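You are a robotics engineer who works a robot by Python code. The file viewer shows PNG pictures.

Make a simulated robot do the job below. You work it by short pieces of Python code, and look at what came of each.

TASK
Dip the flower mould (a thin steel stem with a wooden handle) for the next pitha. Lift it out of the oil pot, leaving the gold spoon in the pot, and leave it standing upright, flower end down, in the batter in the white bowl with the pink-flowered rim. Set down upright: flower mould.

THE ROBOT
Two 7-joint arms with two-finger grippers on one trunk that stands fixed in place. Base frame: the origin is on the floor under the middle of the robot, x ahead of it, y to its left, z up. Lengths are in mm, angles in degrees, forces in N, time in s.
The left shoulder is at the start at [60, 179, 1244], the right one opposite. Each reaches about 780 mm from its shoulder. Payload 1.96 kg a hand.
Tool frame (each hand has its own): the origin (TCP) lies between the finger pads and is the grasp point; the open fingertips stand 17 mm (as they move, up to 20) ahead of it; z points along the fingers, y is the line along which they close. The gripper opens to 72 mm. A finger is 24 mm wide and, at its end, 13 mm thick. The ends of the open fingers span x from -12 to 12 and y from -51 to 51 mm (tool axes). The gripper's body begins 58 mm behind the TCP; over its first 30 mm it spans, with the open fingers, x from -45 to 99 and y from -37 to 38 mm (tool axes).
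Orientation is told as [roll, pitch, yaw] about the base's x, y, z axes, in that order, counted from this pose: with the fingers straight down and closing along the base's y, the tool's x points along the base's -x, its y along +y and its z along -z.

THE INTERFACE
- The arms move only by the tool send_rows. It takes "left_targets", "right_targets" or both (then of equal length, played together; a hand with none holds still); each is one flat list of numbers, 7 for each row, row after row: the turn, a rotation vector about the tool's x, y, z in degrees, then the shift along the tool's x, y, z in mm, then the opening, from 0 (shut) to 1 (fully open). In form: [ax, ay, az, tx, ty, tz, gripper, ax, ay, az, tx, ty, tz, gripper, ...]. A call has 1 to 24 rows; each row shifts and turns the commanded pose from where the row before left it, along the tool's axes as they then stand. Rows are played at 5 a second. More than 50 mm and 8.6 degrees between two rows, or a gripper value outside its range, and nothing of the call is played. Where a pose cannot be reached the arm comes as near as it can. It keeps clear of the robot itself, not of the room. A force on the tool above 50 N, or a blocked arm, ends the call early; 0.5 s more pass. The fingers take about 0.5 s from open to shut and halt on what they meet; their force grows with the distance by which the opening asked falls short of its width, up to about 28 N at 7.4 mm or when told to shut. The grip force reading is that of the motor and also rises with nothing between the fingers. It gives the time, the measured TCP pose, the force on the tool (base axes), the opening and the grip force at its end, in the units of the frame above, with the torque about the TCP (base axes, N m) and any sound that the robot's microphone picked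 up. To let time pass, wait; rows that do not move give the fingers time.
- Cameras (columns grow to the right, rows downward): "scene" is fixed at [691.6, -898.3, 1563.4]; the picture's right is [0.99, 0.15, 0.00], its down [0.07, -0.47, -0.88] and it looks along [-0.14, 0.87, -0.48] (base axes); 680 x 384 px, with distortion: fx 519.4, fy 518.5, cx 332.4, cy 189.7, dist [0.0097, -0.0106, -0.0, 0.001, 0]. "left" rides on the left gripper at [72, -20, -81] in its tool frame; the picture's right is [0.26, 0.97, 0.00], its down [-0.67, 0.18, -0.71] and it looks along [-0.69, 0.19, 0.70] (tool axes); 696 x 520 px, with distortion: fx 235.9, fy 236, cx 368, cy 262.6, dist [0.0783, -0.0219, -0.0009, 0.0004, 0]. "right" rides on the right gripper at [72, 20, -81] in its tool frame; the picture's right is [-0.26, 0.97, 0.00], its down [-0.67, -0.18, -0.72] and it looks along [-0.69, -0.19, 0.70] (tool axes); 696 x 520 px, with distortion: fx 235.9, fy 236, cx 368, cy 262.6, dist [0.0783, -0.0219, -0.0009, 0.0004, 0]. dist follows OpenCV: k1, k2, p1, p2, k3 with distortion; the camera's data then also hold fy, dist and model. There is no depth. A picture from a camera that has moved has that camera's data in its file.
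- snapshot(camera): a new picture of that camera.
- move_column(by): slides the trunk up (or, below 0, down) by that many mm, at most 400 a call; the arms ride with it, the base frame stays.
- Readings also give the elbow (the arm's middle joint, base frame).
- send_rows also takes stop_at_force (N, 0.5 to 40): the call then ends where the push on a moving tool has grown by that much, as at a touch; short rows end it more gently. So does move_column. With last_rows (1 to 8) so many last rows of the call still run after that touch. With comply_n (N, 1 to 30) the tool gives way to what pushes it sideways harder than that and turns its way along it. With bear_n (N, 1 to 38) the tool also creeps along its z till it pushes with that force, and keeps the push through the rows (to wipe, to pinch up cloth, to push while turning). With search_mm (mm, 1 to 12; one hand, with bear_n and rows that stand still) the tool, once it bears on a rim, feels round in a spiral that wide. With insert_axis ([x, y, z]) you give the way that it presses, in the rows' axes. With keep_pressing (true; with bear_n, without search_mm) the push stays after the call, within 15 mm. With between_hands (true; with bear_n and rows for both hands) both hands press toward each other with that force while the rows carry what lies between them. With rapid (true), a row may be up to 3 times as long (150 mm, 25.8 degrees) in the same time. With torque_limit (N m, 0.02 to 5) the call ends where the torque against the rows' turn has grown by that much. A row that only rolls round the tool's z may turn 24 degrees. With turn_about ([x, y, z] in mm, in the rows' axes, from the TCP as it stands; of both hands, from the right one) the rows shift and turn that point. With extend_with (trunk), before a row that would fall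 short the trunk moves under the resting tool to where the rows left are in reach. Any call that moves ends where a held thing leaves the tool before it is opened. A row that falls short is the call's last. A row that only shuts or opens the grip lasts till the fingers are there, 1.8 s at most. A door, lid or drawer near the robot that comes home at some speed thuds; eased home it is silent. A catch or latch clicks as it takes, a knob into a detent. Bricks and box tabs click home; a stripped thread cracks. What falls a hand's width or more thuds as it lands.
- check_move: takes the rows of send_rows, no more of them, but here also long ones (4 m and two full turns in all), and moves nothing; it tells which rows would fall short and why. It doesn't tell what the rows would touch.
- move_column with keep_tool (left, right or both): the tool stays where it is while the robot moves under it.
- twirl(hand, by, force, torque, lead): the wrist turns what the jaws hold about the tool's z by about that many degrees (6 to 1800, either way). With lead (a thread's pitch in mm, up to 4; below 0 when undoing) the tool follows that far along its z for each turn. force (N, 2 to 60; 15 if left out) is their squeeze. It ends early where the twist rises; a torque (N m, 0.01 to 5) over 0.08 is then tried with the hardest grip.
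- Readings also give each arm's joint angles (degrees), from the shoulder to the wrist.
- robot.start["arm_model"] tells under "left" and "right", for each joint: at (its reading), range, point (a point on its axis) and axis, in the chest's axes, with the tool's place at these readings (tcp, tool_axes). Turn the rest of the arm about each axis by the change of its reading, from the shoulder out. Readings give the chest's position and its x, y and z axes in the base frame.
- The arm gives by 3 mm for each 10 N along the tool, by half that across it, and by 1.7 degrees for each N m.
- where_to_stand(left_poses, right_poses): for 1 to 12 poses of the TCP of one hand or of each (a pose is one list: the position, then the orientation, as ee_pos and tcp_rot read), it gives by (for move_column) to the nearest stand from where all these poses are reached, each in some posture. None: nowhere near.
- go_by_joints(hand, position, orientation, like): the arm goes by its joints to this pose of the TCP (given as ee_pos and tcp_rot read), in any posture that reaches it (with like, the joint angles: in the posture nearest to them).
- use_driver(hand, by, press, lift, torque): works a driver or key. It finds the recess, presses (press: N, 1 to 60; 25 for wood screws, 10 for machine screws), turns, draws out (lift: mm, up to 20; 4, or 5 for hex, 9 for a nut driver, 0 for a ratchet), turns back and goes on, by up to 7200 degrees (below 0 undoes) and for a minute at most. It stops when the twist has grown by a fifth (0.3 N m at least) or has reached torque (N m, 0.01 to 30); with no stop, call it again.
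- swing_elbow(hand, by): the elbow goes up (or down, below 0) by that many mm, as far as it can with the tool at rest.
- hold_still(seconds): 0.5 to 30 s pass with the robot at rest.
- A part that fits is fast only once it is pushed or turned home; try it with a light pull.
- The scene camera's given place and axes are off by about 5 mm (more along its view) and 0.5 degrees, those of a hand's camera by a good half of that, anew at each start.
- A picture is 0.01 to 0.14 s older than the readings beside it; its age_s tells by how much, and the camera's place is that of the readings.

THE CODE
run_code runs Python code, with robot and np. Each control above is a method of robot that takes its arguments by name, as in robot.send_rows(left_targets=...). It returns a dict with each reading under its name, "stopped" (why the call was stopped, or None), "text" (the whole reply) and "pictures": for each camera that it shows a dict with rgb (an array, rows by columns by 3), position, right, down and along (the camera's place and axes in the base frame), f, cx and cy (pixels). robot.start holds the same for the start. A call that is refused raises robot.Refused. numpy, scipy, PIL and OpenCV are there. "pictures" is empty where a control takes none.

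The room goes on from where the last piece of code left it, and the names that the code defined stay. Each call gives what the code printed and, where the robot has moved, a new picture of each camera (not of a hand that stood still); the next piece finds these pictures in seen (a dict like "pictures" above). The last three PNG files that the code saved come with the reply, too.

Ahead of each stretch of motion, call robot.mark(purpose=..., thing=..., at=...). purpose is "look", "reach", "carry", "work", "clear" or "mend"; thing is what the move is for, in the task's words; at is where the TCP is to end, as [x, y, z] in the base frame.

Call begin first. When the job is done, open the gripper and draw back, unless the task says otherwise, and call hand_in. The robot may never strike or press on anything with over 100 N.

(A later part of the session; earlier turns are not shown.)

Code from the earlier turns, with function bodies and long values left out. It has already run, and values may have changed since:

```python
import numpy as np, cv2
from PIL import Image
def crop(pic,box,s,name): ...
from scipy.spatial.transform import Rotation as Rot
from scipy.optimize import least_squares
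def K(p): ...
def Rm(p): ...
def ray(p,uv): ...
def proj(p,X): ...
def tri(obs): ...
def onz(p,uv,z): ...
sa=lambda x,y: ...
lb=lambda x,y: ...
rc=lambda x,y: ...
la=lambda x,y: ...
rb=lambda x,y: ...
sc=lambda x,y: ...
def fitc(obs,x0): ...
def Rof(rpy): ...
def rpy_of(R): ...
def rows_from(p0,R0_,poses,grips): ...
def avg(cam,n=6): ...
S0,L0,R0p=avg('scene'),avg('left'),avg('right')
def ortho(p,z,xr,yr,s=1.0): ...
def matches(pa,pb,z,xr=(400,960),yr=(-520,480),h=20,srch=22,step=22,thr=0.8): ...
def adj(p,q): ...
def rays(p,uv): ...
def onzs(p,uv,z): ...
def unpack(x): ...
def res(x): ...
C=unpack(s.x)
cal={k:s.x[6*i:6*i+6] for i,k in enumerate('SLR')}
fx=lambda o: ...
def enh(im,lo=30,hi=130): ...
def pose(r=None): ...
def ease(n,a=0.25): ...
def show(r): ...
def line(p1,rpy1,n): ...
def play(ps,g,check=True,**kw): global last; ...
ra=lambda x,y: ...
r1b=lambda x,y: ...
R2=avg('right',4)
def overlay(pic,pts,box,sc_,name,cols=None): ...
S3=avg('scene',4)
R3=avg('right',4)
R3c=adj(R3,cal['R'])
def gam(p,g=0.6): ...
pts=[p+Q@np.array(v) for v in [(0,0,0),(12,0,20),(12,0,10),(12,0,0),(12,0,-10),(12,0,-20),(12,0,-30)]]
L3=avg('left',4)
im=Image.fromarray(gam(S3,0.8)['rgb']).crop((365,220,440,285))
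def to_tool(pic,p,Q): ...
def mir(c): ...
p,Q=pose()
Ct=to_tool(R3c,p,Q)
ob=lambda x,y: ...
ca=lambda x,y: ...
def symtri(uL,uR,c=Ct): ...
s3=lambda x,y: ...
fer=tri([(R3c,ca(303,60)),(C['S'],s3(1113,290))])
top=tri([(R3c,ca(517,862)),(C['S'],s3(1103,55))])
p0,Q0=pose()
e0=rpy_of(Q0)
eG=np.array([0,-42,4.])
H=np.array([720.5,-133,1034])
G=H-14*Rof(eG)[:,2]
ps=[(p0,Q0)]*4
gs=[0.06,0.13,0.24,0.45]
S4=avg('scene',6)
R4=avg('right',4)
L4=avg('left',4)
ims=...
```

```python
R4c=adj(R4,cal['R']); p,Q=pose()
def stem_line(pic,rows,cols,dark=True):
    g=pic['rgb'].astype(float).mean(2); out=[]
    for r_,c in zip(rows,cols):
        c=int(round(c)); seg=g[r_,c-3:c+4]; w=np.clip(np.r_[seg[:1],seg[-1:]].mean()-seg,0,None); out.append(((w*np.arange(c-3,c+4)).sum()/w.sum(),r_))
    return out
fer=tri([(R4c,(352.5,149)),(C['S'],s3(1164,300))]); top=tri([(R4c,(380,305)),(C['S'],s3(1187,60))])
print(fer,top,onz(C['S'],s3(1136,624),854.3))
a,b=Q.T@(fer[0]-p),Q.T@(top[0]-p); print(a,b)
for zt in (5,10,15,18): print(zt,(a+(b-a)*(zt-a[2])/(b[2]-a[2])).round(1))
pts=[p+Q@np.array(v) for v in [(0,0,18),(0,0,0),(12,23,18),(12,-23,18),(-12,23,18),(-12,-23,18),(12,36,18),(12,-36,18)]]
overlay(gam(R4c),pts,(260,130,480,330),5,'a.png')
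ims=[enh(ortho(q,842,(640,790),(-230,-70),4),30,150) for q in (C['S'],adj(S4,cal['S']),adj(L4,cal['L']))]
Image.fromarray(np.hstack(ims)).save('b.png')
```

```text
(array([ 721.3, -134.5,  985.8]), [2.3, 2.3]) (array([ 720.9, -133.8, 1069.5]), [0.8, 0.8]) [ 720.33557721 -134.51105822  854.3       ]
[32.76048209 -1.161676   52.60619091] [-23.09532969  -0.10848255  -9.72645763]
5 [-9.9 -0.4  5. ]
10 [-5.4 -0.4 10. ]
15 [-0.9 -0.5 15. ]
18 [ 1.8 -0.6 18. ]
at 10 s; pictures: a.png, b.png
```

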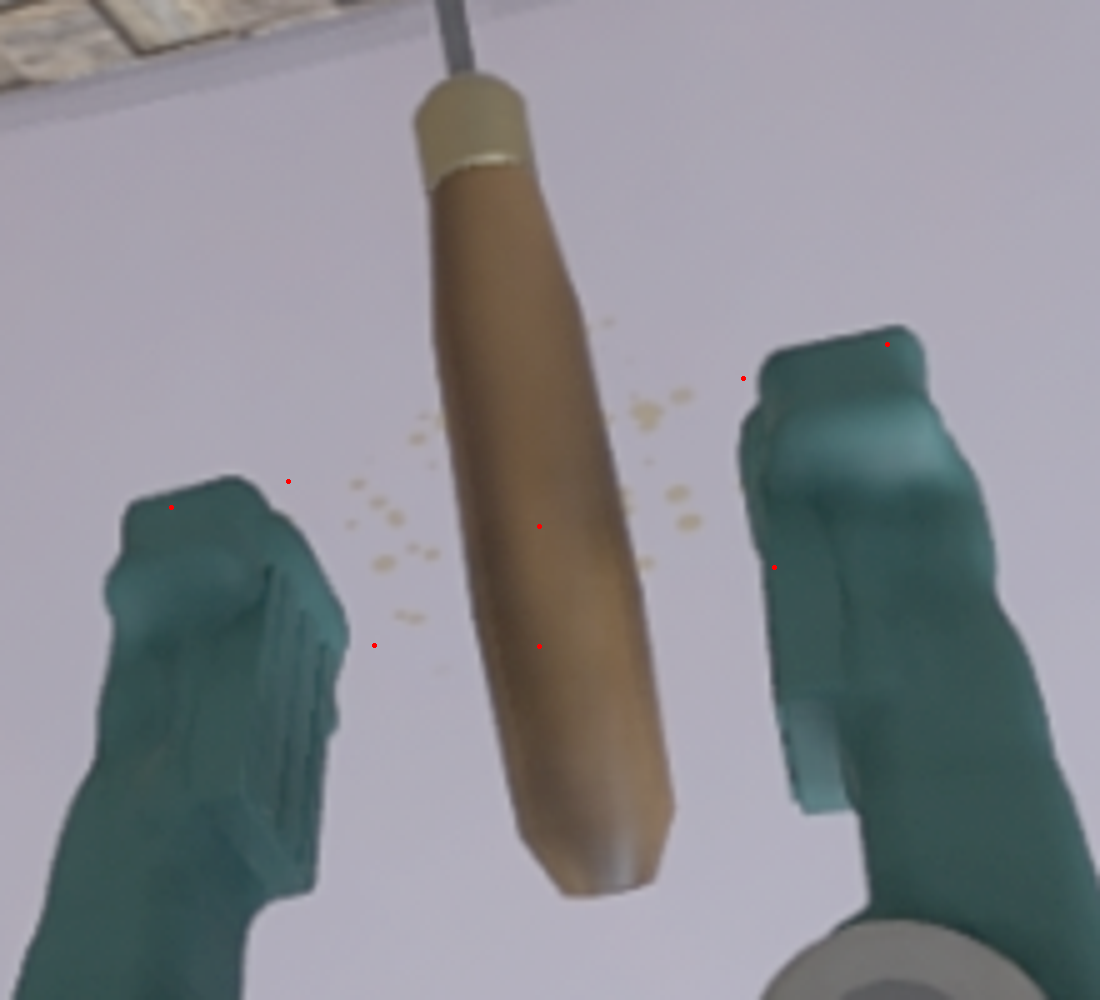

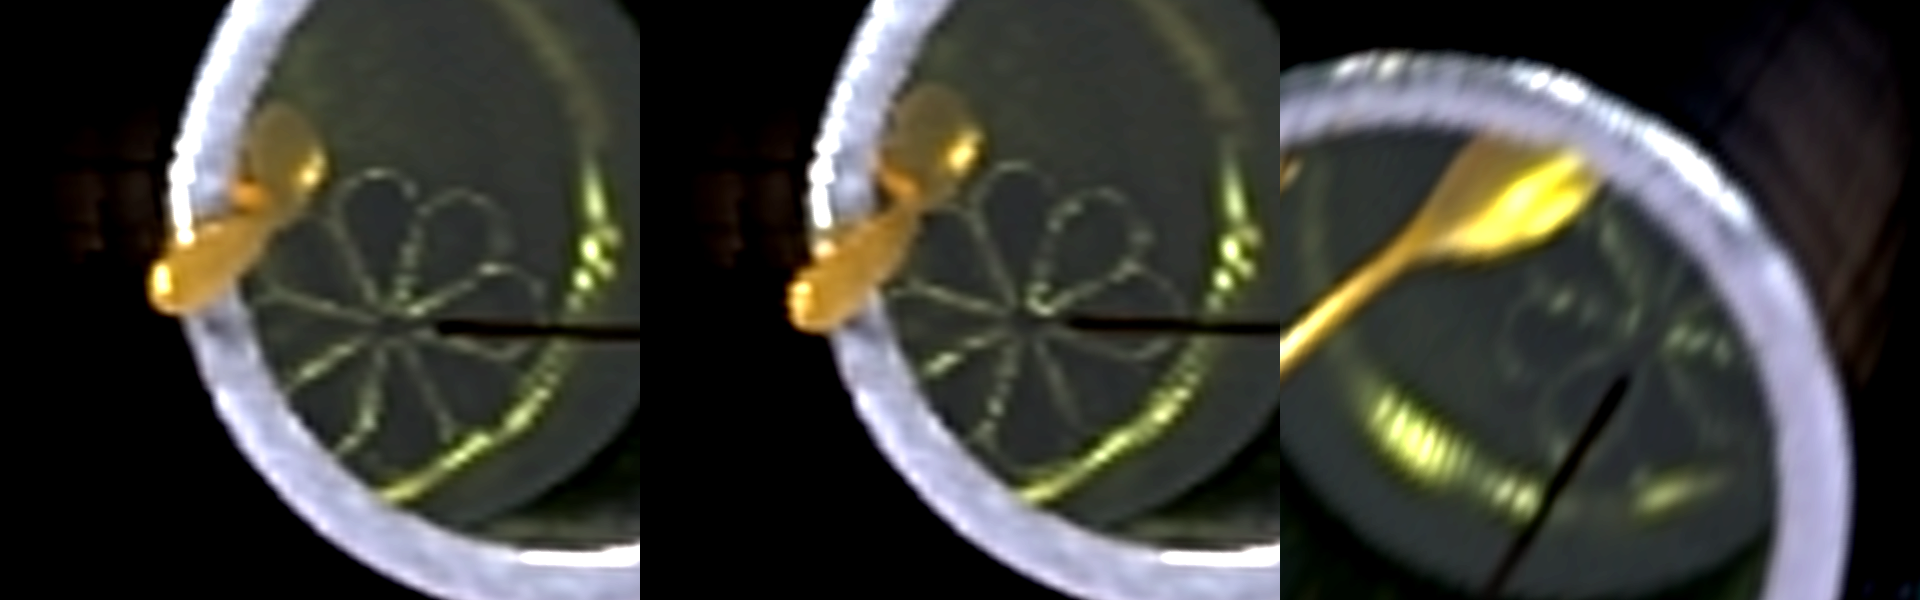

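```python
p0,Q0=pose(); G=p0+np.array([1.8,0,0])
robot.mark(purpose='mend',thing='flower mould',at=G.tolist())
r=play([(p0+(G-p0)*.6,Q0),(G,Q0),(G,Q0),(G,Q0)],[0.45,0.32,0.24,0.16],check=False)
S5=avg('scene',4); R5=avg('right',4)
ims=[np.array(Image.fromarray(enh(q['rgb'],20,170)).crop((340,225,460,375)).resize((720,900),Image.BICUBIC)) for q in (S4,S5)]
Image.fromarray(np.hstack(ims)).save('a.png')
crop(gam(R5),(260,130,480,330),5,'b.png')
```

```text
t 11.8
stopped None
right_ee_pos [713.6, -134.7, 1044.8]
right_tcp_rot [0.3, -42.4, 4.3]
right_contact_force [-0.4, -0.3, -0.4]
right_wrist_torque [0.0, 0.04, -0.01]
right_grip_width 17.6
right_grip_force 12.8
right_joint angles [-2.7, 61.3, 1.8, 65.3, -2.6, 10.9, 1.0]
right_elbow [314.8, -169.9, 1346.1]
chest position [1.9, 0.4, 1244.0]
at 12 s; pictures: scene, right, a.png, b.png
```

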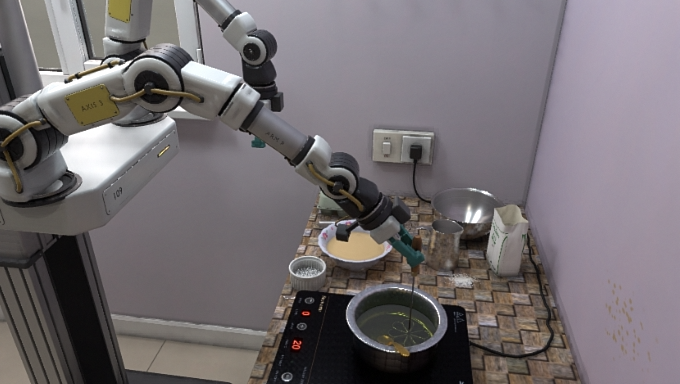

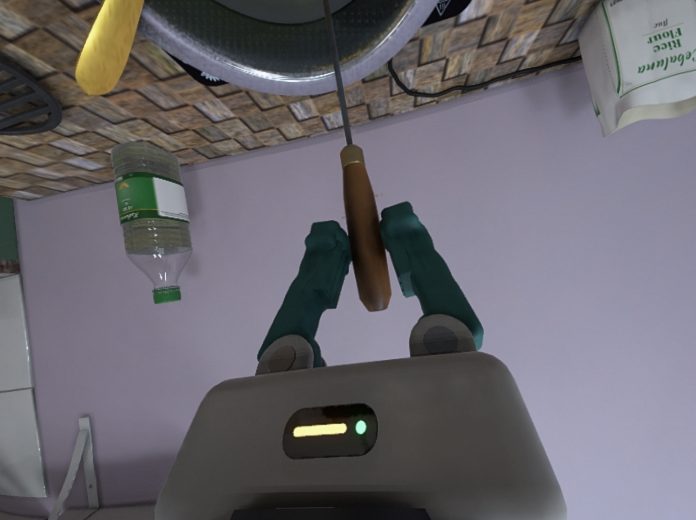

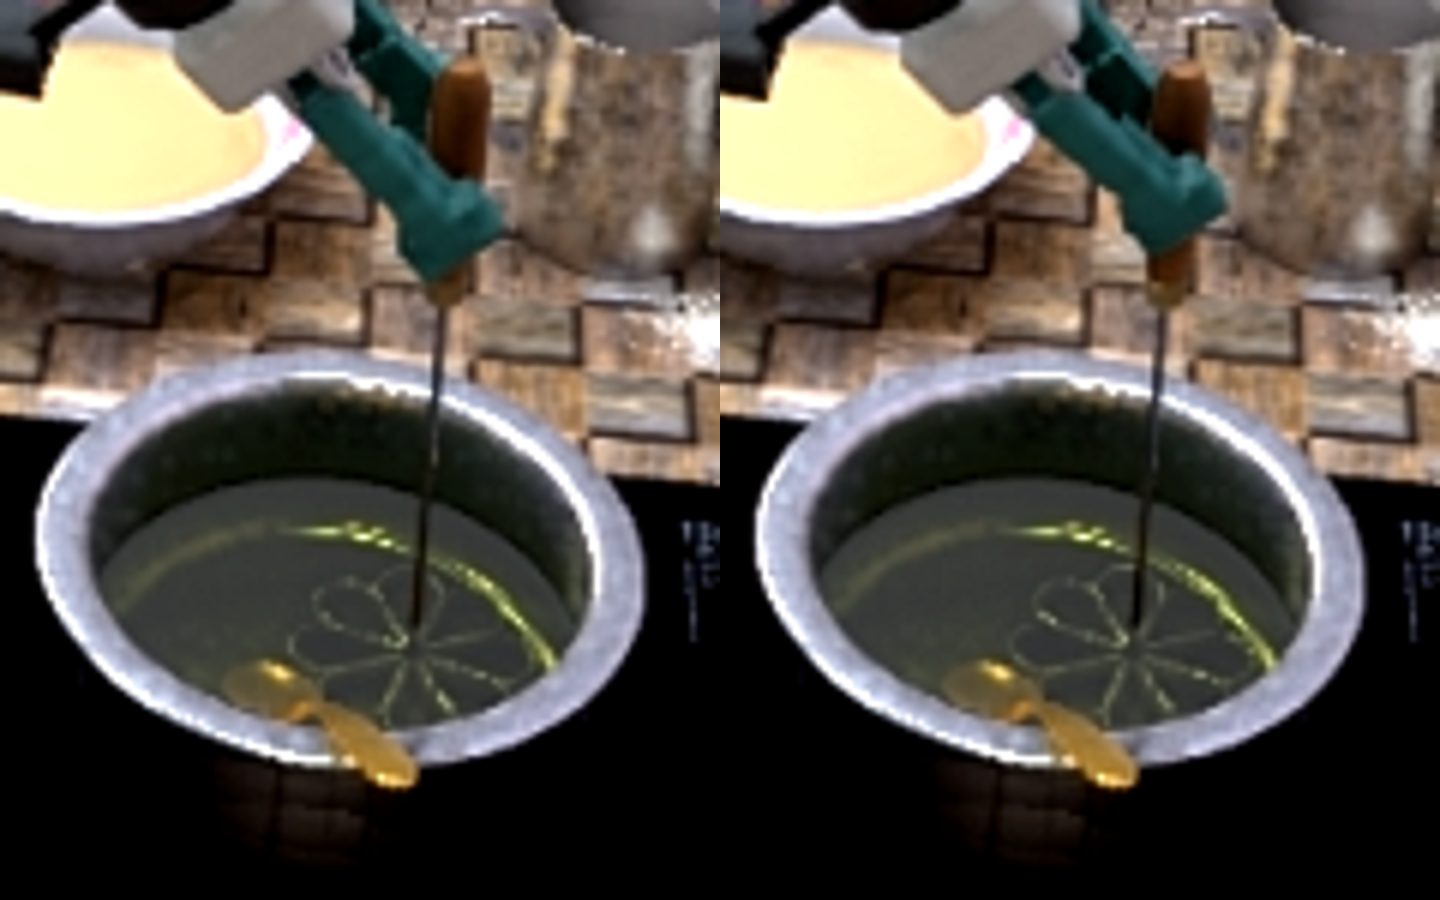

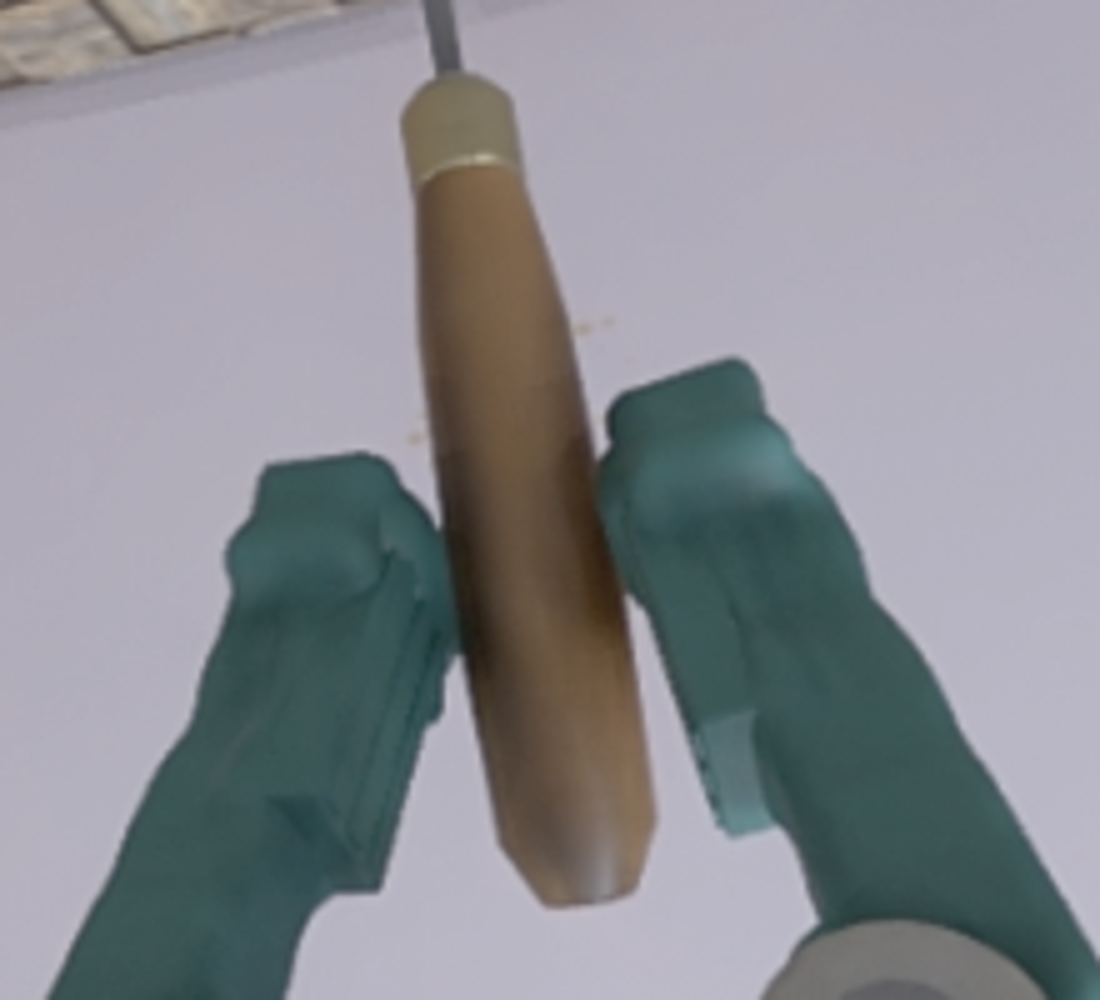

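```python
last=robot.hold_still(seconds=1.0); show(last); F0=np.array(last['right_contact_force'])
R6=avg('right',4)
d=np.abs(R6['rgb'].astype(int)-R5['rgb']).sum(2)
a=np.array(Image.fromarray(gam(R6)['rgb']).crop((300,0,460,330)).resize((480,990),Image.BICUBIC))
b=np.array(Image.fromarray(np.clip(d*3,0,255).astype(np.uint8)).convert('RGB').crop((300,0,460,330)).resize((480,990),Image.BICUBIC))
Image.fromarray(np.hstack([a,b])).save('a.png')
```

```text
t 12.8
stopped None
right_ee_pos [713.9, -134.7, 1044.8]
right_tcp_rot [0.3, -42.4, 4.3]
right_contact_force [-0.6, 0.7, 0.5]
right_wrist_torque [-0.03, -0.01, 0.01]
right_grip_width 17.6
right_grip_force 15.7
right_joint angles [-2.6, 61.4, 1.8, 65.1, -2.6, 11.0, 1.0]
right_elbow [312.3, -169.7, 1343.1]
chest position [1.8, 0.4, 1244.0]
at 13 s; pictures: scene, a.png
```

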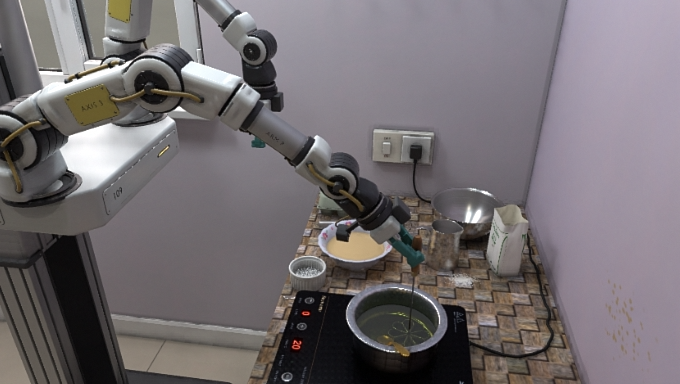

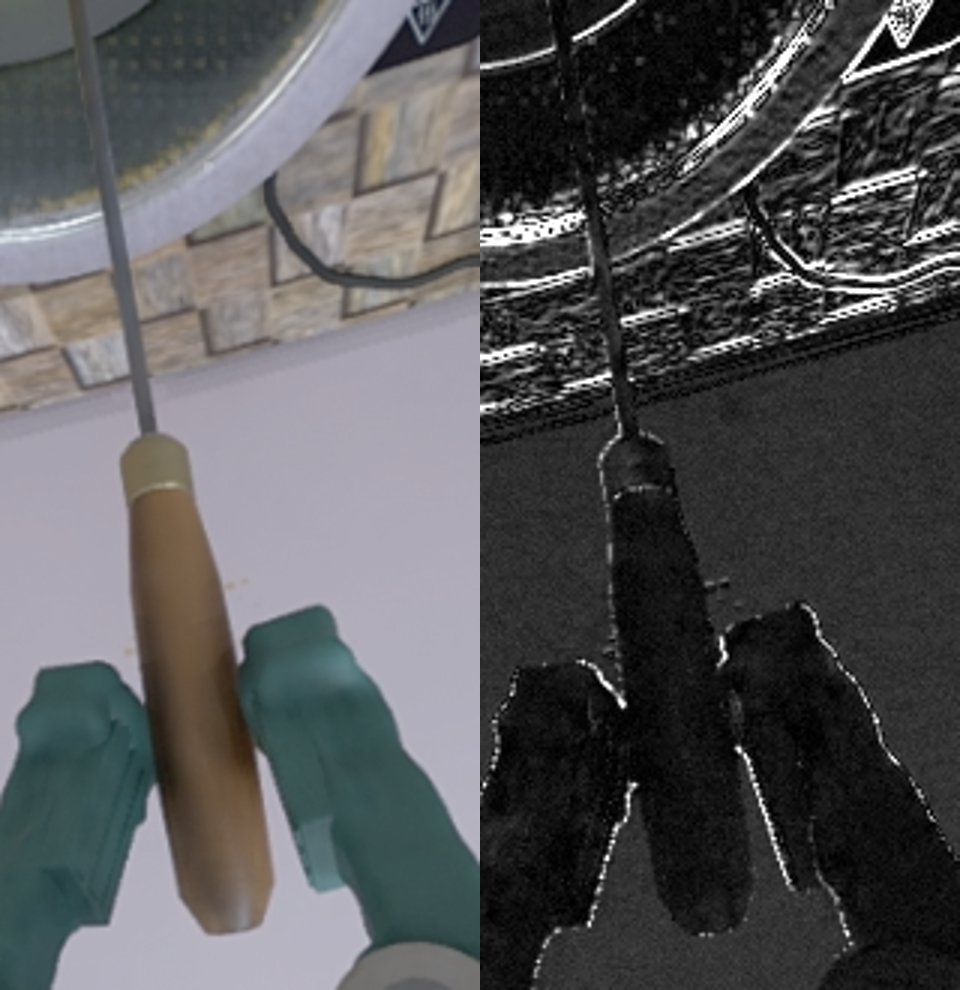

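```python
pG,QG=pose(); GR=0.16
dz=[2,6,12,19,27,37,49,62,75,87,97,103,105]
ps=[]
for z in dz:
    a=min(1,z/8); b=np.clip((z-40)/65,0,1)
    ps.append((pG+np.array([1.0*a-6*b,2.0*a+1*b,z]),QG))
robot.mark(purpose='carry',thing='flower mould',at=ps[-1][0].tolist())
r=play(ps,GR)
S7=avg('scene',4); R7=avg('right',4); L7=avg('left',4)
ims=[np.array(Image.fromarray(enh(q['rgb'],20,170)).crop((340,165,460,375)).resize((600,1050),Image.BICUBIC)) for q in (S5,S7)]
Image.fromarray(np.hstack(ims)).save('a.png')
ims=[np.array(Image.fromarray(gam(q)['rgb']).crop((300,0,460,330)).resize((480,990),Image.BICUBIC)) for q in (R6,R7)]
Image.fromarray(np.hstack(ims)).save('b.png')
crop(gam(L7),(0,190,240,430),4,'c.png')
```

```text
t 15.8
stopped None
right_ee_pos [709.0, -131.7, 1149.2]
right_tcp_rot [0.2, -42.3, 4.2]
right_contact_force [-0.2, 0.0, -1.6]
right_wrist_torque [0.0, 0.01, 0.01]
right_grip_width 17.6
right_grip_force 16.4
right_joint angles [-2.9, 48.5, 2.0, 67.8, -2.3, 21.2, 1.2]
right_elbow [285.0, -166.7, 1397.0]
chest position [1.9, 0.4, 1244.0]
at 16 s; pictures: scene, right, a.png, b.png, c.png
```

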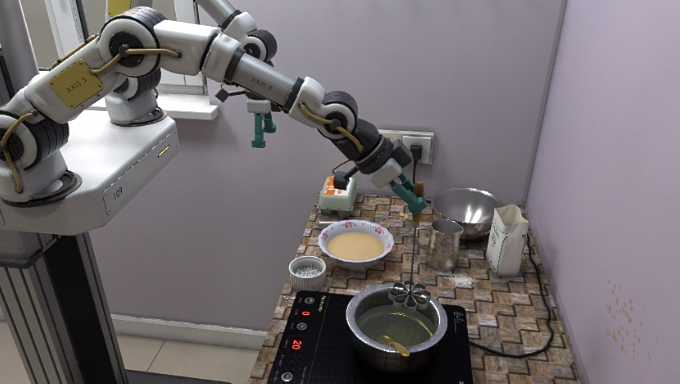

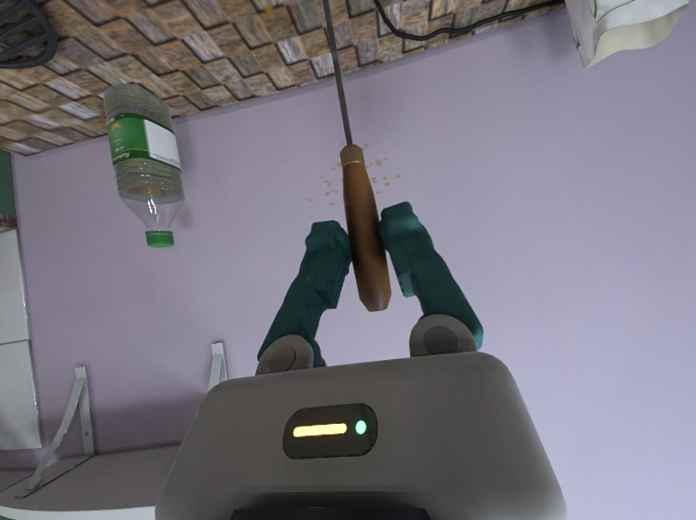

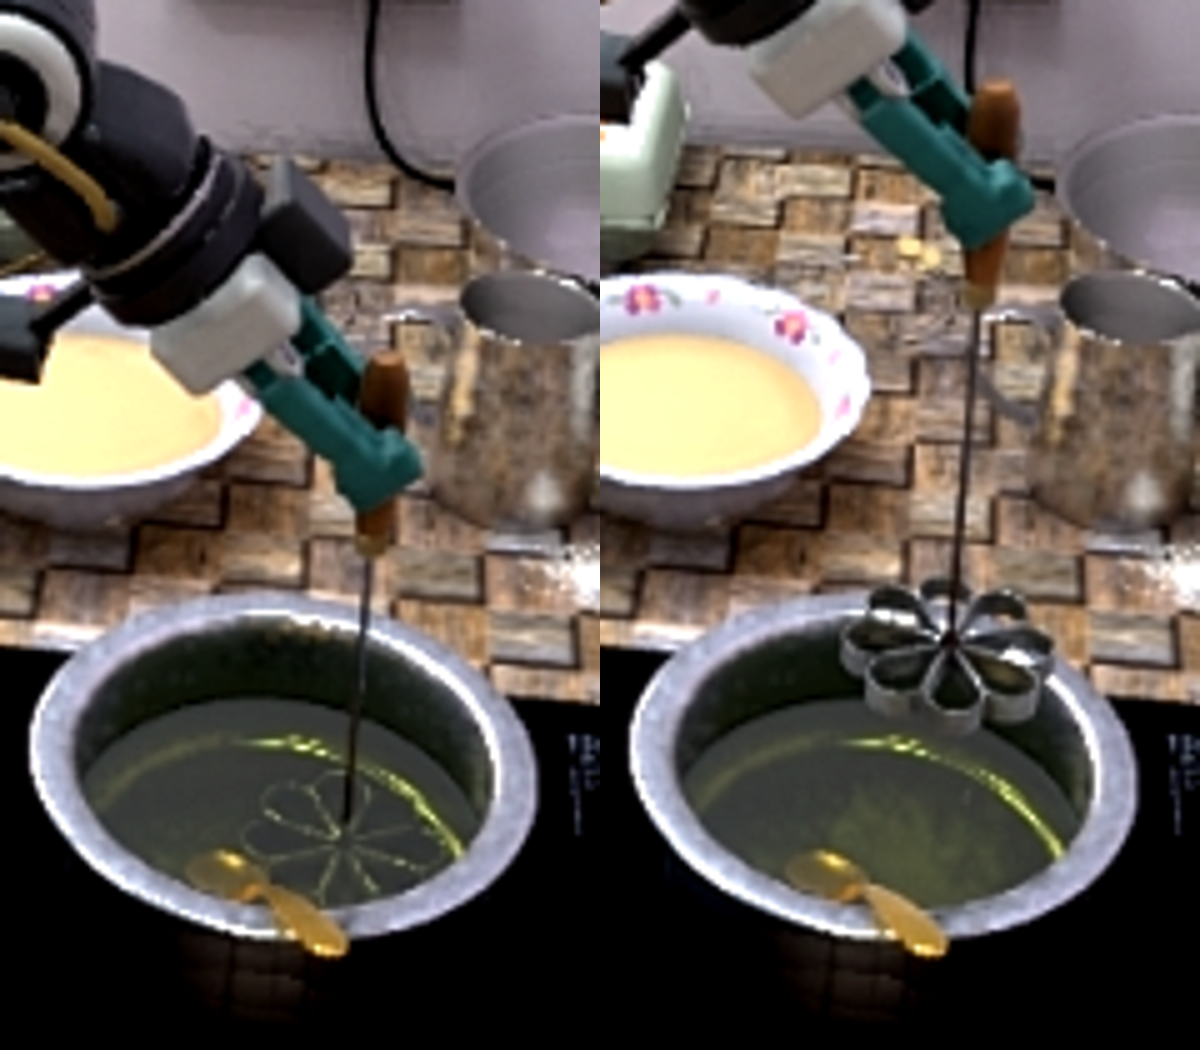

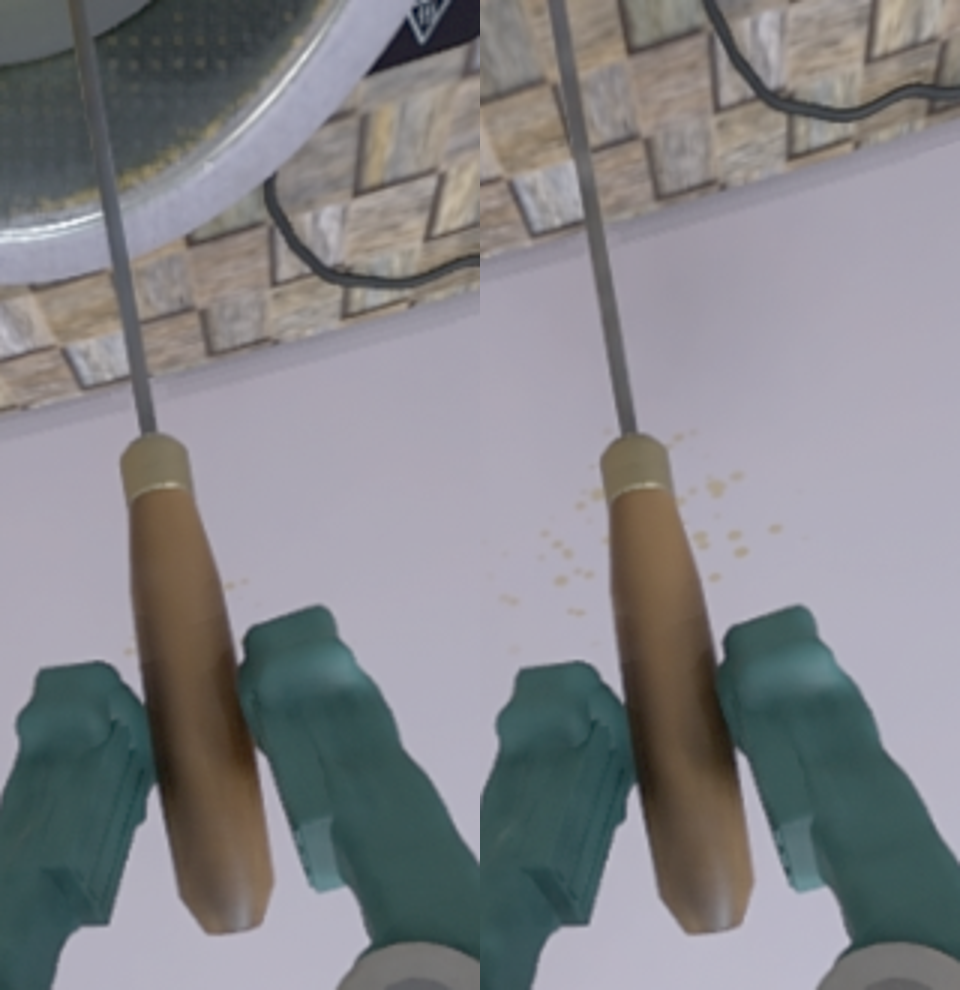

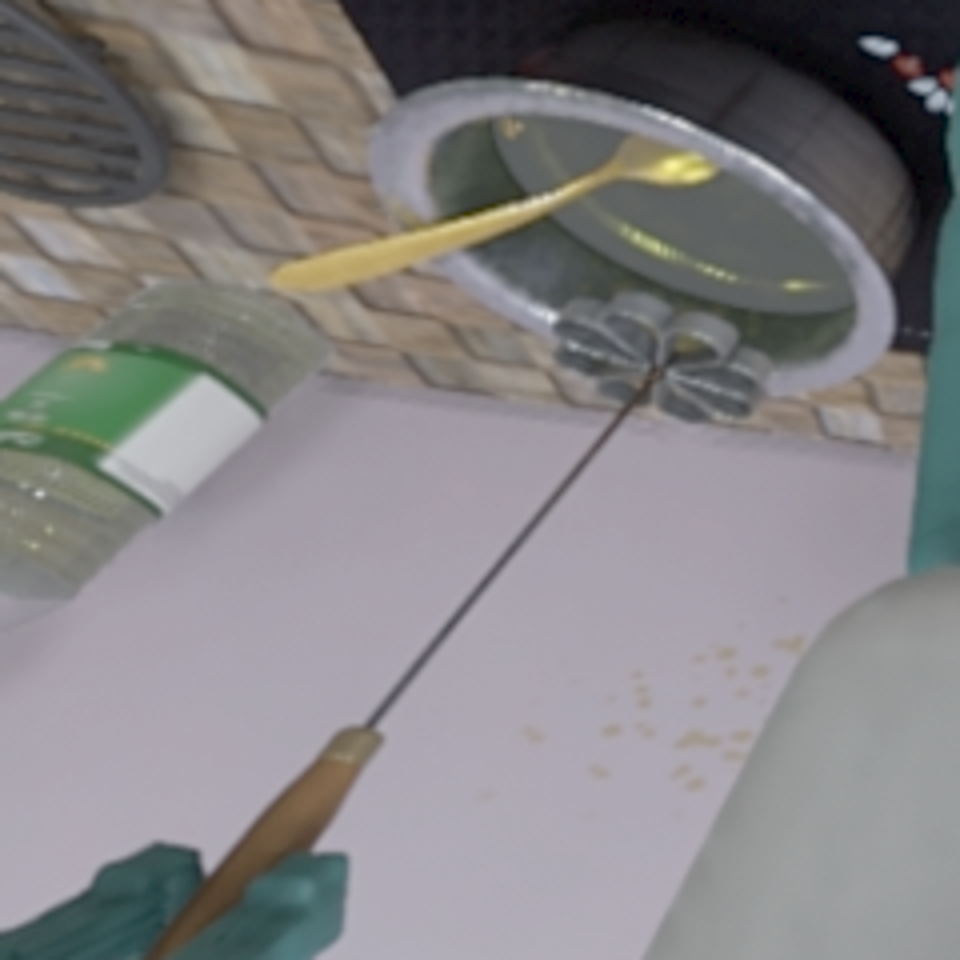

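```python
s7=lambda x,y:(340+(x-600)/5-.5,165+y/5-.5)
l7=lambda x,y:(x/4-.5,190+y/4-.5)
fc=tri([(C['S'],s7(949,645)),(C['L'],l7(663,364))]); fe=tri([(C['S'],s7(978,305)),(C['L'],l7(368,731))])
print(fc,fe)
p,Q=pose(); print('tcp',p, 'flower rel',fc[0]-p,'ferrule rel',fe[0]-p)
# flower band height from the scene picture
Xf=onz(C['S'],s7(950,708),fc[0][2]); o,d=ray(C['S'],s7(949,733)); tt=(Xf[1]-o[1])/d[1]; print('band',Xf,o+tt*d)
AM=robot.start['arm_model']
def fk(side,q,chest=np.array([1.9,0.4,1244.])):
    m=AM[side]; R=np.eye(3); t=np.zeros(3); pts=[]
    for i in range(7):
        a=np.array(m['axis'][i]); a=a/np.linalg.norm(a); c=np.array(m['point'][i]); pts.append(R@c+t+chest)
        Ri=Rot.from_rotvec(a*np.radians(q[i]-m['at'][i])).as_matrix(); t=t+R@(c-Ri@c); R=R@Ri
    return R@np.array(m['tcp'])+t+chest,R@np.array(m['tool_axes']).T,np.array(pts)
def ik(side,p,Q,q0):
    def f(q):
        a,B,_=fk(side,q); return np.r_[a-p,200*Rot.from_matrix(B@Q.T).as_rotvec(),0.02*(q-q0)]
    return least_squares(f,q0).x
print(fk('right',last['right_joint angles'])[0])
def segd(a,b,c,d):
    s_=np.linspace(0,1,30)[:,None]; A=a+(b-a)*s_;B=c+(d-c)*s_; return np.linalg.norm(A[:,None]-B[None],axis=2).min()
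for yaw in (38,45,55,65):
    q=np.array(last['right_joint angles'])
    for u in np.linspace(0,1,8)[1:]:
        q=ik('right',p+(np.array([573,200,1070])-p)*u,Rof([0,-42.3,4+(yaw-4)*u]),q)
    _,_,J=fk('right',q)
    print(yaw,q.round(),J[3].round(),J[5].round(),[round(segd(J[3],J[5],np.array([375,y,1131.]),np.array([375,y,1320.]))) for y in (145,200,230,260)])
```

```text
(array([ 715.5, -131.8,  936.5]), [0.4, 0.4]) (array([ 716.5, -133.5, 1087.5]), [1.2, 1.2])
tcp [ 709.  -131.7 1149.2] flower rel [ 6.500e+00 -1.000e-01 -2.127e+02] ferrule rel [  7.5  -1.8 -61.7]
band [ 716.9645879  -166.09300438  936.5       ] [ 717.36268527 -166.09300438  924.92568015]
[ 706.98941558 -130.735824   1152.02093783]
38 [-33.  55.   5.  72.  -7.  10.   3.] [ 261.  -44. 1371.] [ 473.  122. 1209.] [79, 122, 146, 169]
45 [-25.  56.  16.  72.  -9.  12.  -8.] [ 278.  -68. 1366.] [ 484.  110. 1209.] [97, 139, 161, 185]
55 [-15.  60.  29.  69. -11.  16. -24.] [ 298.  -98. 1351.] [ 500.   96. 1209.] [122, 162, 183, 206]
65 [ -9.  66.  39.  64. -12.  24. -38.] [ 311. -117. 1331.] [ 520.   85. 1209.] [144, 183, 205, 227]
at 16 s; pictures: none, as the robot has not moved
```

```python
p,Q=pose(); eH=rpy_of(QG)
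off_t=Q.T@np.array([6.6,-0.5,-224.7])   # TCP -> middle of the flower's underside, tool axes
B=np.array([579.0,206.5]); f0=p+Q@off_t; f1=np.r_[B,826.]
ps=[]
for u in ease(21,0.3):
    w=np.clip((u-0.36)/0.64,0,1); w=w**1.9
    f=np.r_[f0[:2]+(f1[:2]-f0[:2])*u,f0[2]+(f1[2]-f0[2])*w]
    Qi=Rof([eH[0],eH[1],eH[2]+(63-eH[2])*u]); ps.append((f-Qi@off_t,Qi))
    print(f.round(),round(np.hypot(*(f[:2]-[694.5,-149]))),round(np.hypot(*(f[:2]-B))))
print(robot.check_move(right_targets=rows_from(p,Q,ps,[GR]*len(ps)))['text'])
rest=[ps[-1],(ps[-1][0]-[0,0,65],ps[-1][1]),(ps[-1][0]-[0,0,60]-80*ps[-1][1][:,2],ps[-1][1])]
print(robot.check_move(right_targets=rows_from(p,Q,ps[::2]+rest,[GR]*(len(ps[::2])+3)))['text'])
```

```text
[ 715. -130.  924.] 28 363
[ 713. -126.  924.] 30 358
[ 709. -117.  924.] 35 349
[ 704. -103.  924.] 47 334
[696. -85. 924.] 64 314
[688. -63. 924.] 86 291
[679. -41. 924.] 109 267
[670. -19. 924.] 133 243
[661.   4. 924.] 156 219
[652.  26. 921.] 180 195
[643.  48. 916.] 204 171
[634.  71. 909.] 228 146
[625.  93. 900.] 252 122
[616. 115. 890.] 276 98
[607. 138. 877.] 300 74
[598. 159. 863.] 323 51
[591. 177. 850.] 343 31
[585. 191. 839.] 357 17
[582. 200. 832.] 367 7
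[580. 204. 828.] 372 2
[579. 206. 826.] 374 0
every row is in reach
every row is in reach
at 16 s; pictures: scene
```

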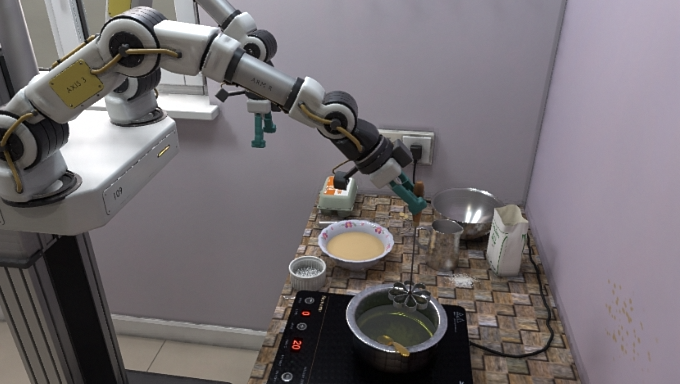

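```python
robot.mark(purpose='carry',thing='flower mould',at=ps[-1][0].tolist())
print(ps[-1][0])
r=play(ps,GR,check=False)
print(last['left_ee_pos'],last['left_contact_force'])
S8=avg('scene',6); R8=avg('right',4); L8=avg('left',6)
crop(gam(S8,0.85),(300,125,420,285),7,'a.png')
crop(gam(L8,0.8),(300,150,460,340),6,'b.png')
```

```text
[ 575.240157    200.62813583 1050.68930725]
t 21.5
stopped None
right_ee_pos [575.3, 202.6, 1050.3]
right_tcp_rot [-0.1, -42.3, 62.9]
right_contact_force [-0.2, -0.8, -0.8]
right_wrist_torque [-0.02, -0.02, 0.0]
right_grip_width 17.6
right_grip_force 16.0
right_joint angles [-10.6, 66.7, 35.9, 64.7, -10.2, 20.6, -37.7]
right_elbow [313.6, -107.1, 1324.5]
chest position [2.5, 0.2, 1245.0]
[376.0, 145.8, 1130.6] [0.1, 0.3, 0.2]
at 22 s; pictures: scene, right, a.png, b.png
```

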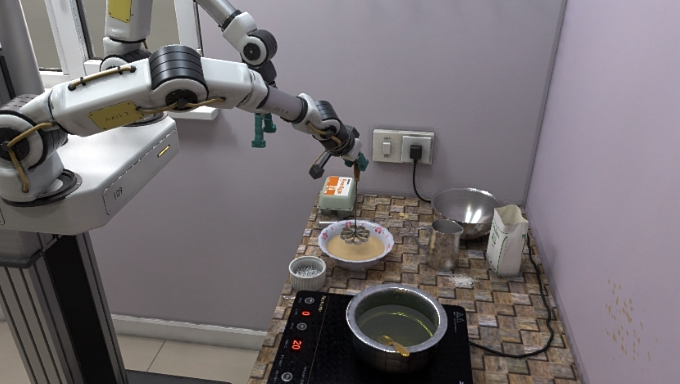

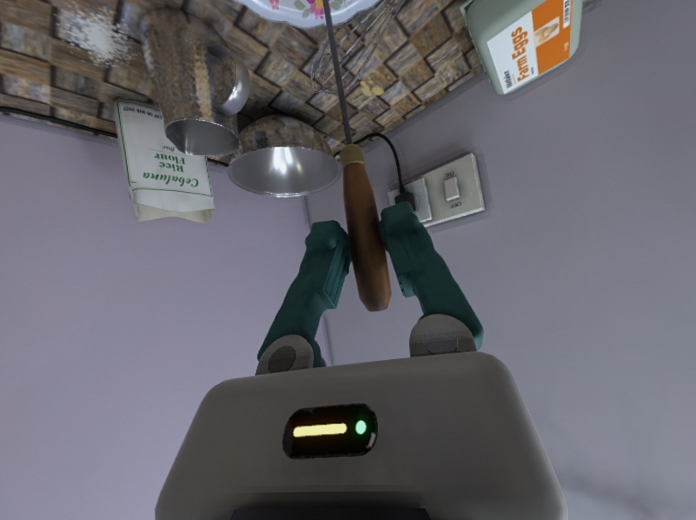

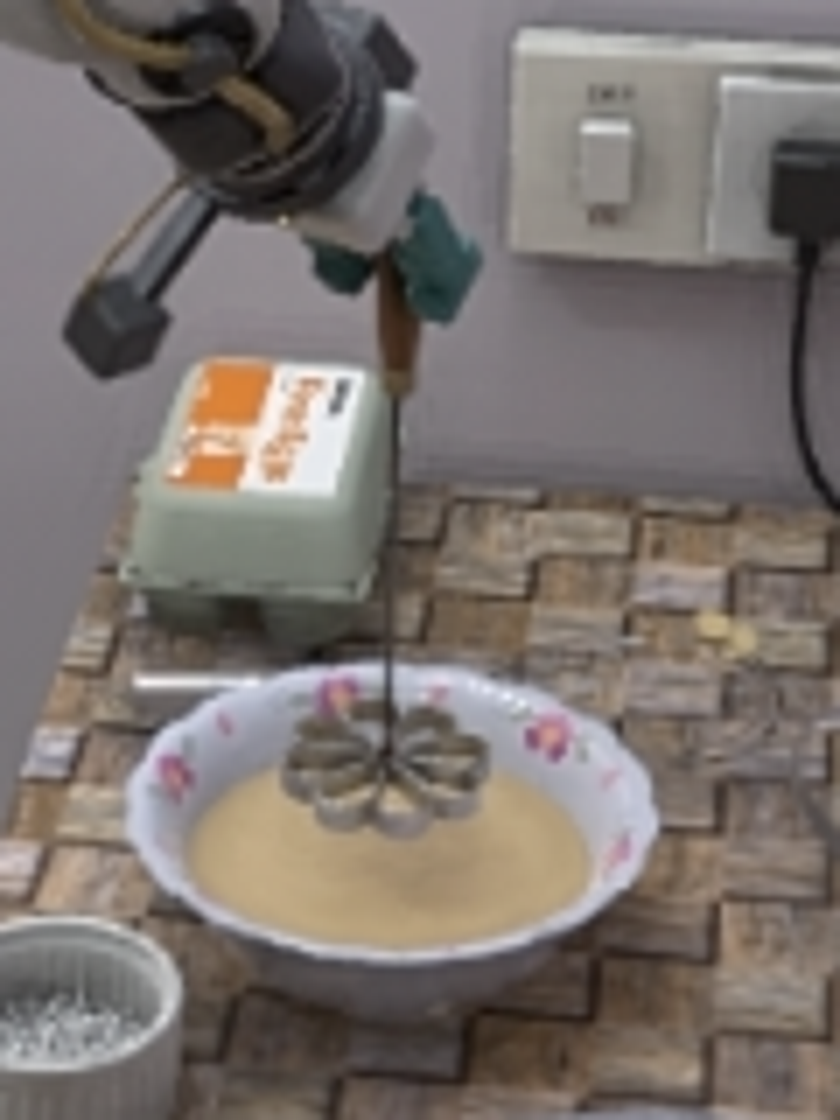

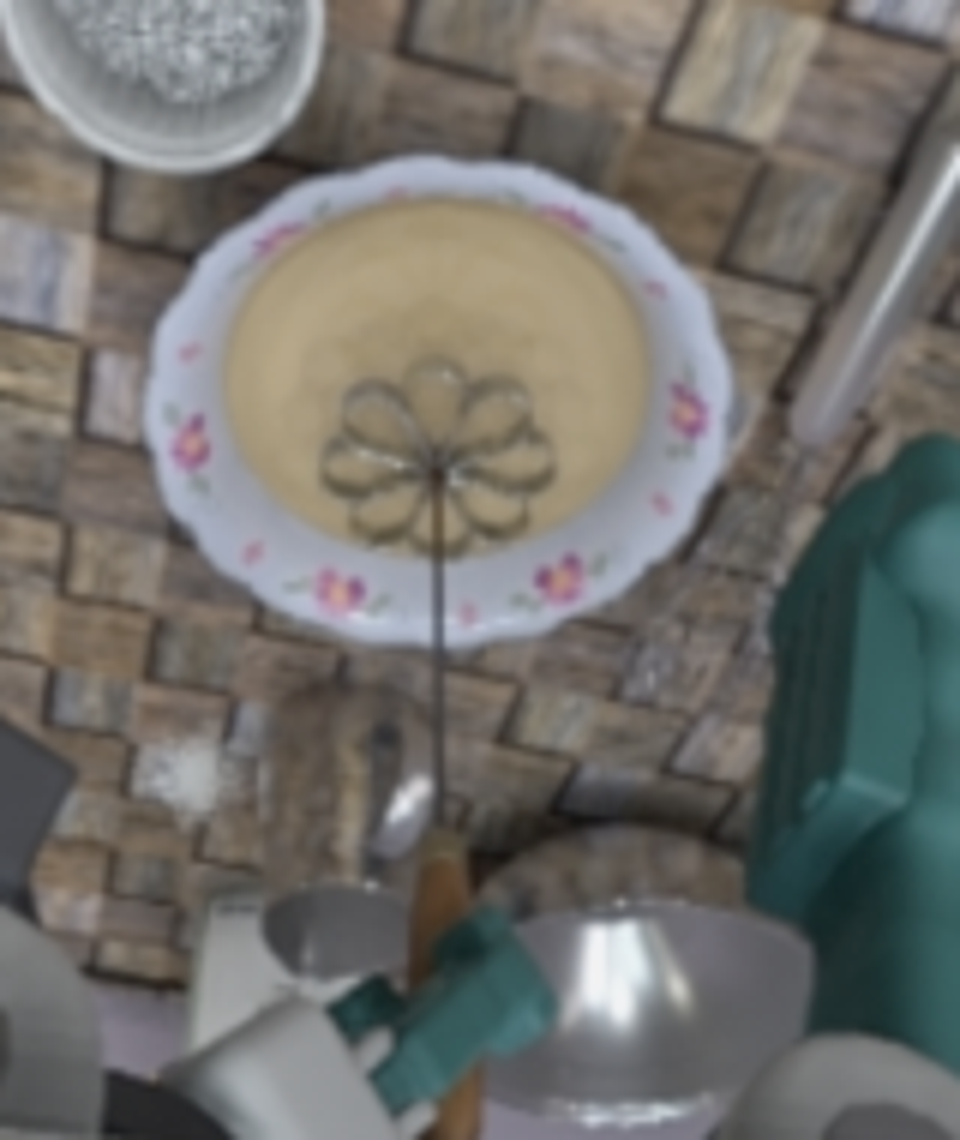

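```python
s8=lambda x,y:(300+x/7-.5,125+y/7-.5)
l8=lambda x,y:(300+x/6-.5,150+y/6-.5)
Sc=adj(S8,cal['S']); Lc=adj(L8,cal['L'])
fc=tri([(Sc,s8(387,758)),(Lc,l8(437,470))]); fe=tri([(Sc,s8(396,392)),(Lc,l8(441,832))]); print(fc,fe)
rimS=[(Sc,s8(*u)) for u in [(127,812),(150,750),(200,700),(270,673),(380,661),(480,675),(570,708),(630,755),(659,820),(630,875),(560,925),(480,955),(400,965),(300,950),(220,920),(160,880)]]
rimL=[(Lc,l8(*u)) for u in [(144,400),(160,315),(200,255),(280,190),(420,155),(530,165),(620,205),(700,295),(733,390),(715,480),(660,560),(560,625),(440,648),(320,620),(230,570),(170,490)]]
print('rim',fitc(rimS+rimL,[579,207,819,97]))
bS=[(Sc,s8(*u)) for u in [(190,850),(215,805),(265,772),(510,772),(565,808),(592,865)]]
bL=[(Lc,l8(*u)) for u in [(226,380),(250,290),(330,220),(440,198),(560,228),(630,300),(651,390),(620,475),(550,535),(320,530),(255,470)]]
print('batter',fitc(bS+bL,[579,207,796,74]))
p,Q=pose(); print('flower by arm',p+Q@off_t)
```

```text
(array([577.8, 206.3, 839.3]), [0.7, 0.7]) (array([578.3, 206.6, 988.8]), [0.7, 0.7])
rim (array([578.8, 206.9, 819.6,  97.2]), array([-1.1, -2.3,  1.4,  1.6,  0.3, -2.4, -2.6, -2. ,  0.2, -1.9, -2.1,
        1. ,  2.8,  0.3, -1. , -0.4,  0.6,  1.1,  0.5,  0.9, -0.3, -0.1,
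       -0.1, -1.3,  0.7,  0.8,  1.6,  3. ,  3.3, -1. , -0.2, -1.1]))
batter (array([580.3, 207.6, 795.2,  73.9]), array([ 1.1,  0.1, -0.8, -1.2, -1.3, -1.1, -0.2,  0.5,  0.3, -0.9, -0.4,
       -0.6,  0.3,  1.5,  2.2,  0.7, -0.1]))
flower by arm [579.94893953 207.5682742  825.60553275]
at 22 s; pictures: none, as the robot has not moved
```

```python
p,Q=pose()
dz=[3,8,13,18,23,28,33,38,43,47,50,52.5]+[52.5+1.4*i for i in range(1,13)]
ps=[(p+np.array([1.2*min(1,z/25),0.7*min(1,z/25),-z]),Q) for z in dz]
robot.mark(purpose='carry',thing='flower mould',at=(p+[1.2,0.7,-60]).tolist())
r=play(ps,GR,stop_at_force=2.5)
print(last['text'][:400])
S9=avg('scene',6); R9=avg('right',4); L9=avg('left',6)
crop(gam(S9,0.85),(300,125,420,285),7,'a.png')
crop(gam(L9,0.8),(300,150,460,340),6,'b.png')
ims=[np.array(Image.fromarray(gam(q)['rgb']).crop((300,0,460,330)).resize((480,990),Image.BICUBIC)) for q in (R8,R9)]
Image.fromarray(np.hstack(ims)).save('c.png')
```

```text
t 26.7
stopped None
right_ee_pos [576.0, 201.8, 981.2]
right_tcp_rot [-0.1, -42.3, 62.9]
right_contact_force [-0.2, -0.6, 1.2]
right_wrist_torque [0.06, 0.0, 0.01]
right_grip_width 17.6
right_grip_force 16.6
right_joint angles [-11.6, 77.2, 36.3, 58.9, -11.4, 17.0, -41.8]
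right_elbow [320.5, -104.9, 1277.8]
chest position [2.3, 0.2, 1245.0]
t: 26.7
left_ee_pos: [375.8, 145.8, 1130.7]
left_tcp_rot: [0.0, 0.1, -0.1]
left_contact_force: [0.1, -0.1, 0.3]
left_wrist_torque: [0.0, -0.03, -0.01]
left_grip_width: 71.8
left_grip_force: 0.2
left_joint angles: [-6.8, 6.1, -0.6, 127.0, 0.1, 46.9, 6.2]
left_elbow: [120.7, 169.6, 1508.2]
right_ee_pos: [576.0, 201.8, 981.2]
right_tcp_rot: [-0.1, -42.3, 62.9]
right_contact_force: [-0.2, -0.6, 1.2]
r
at 27 s; pictures: scene, right, a.png, b.png, c.png
```

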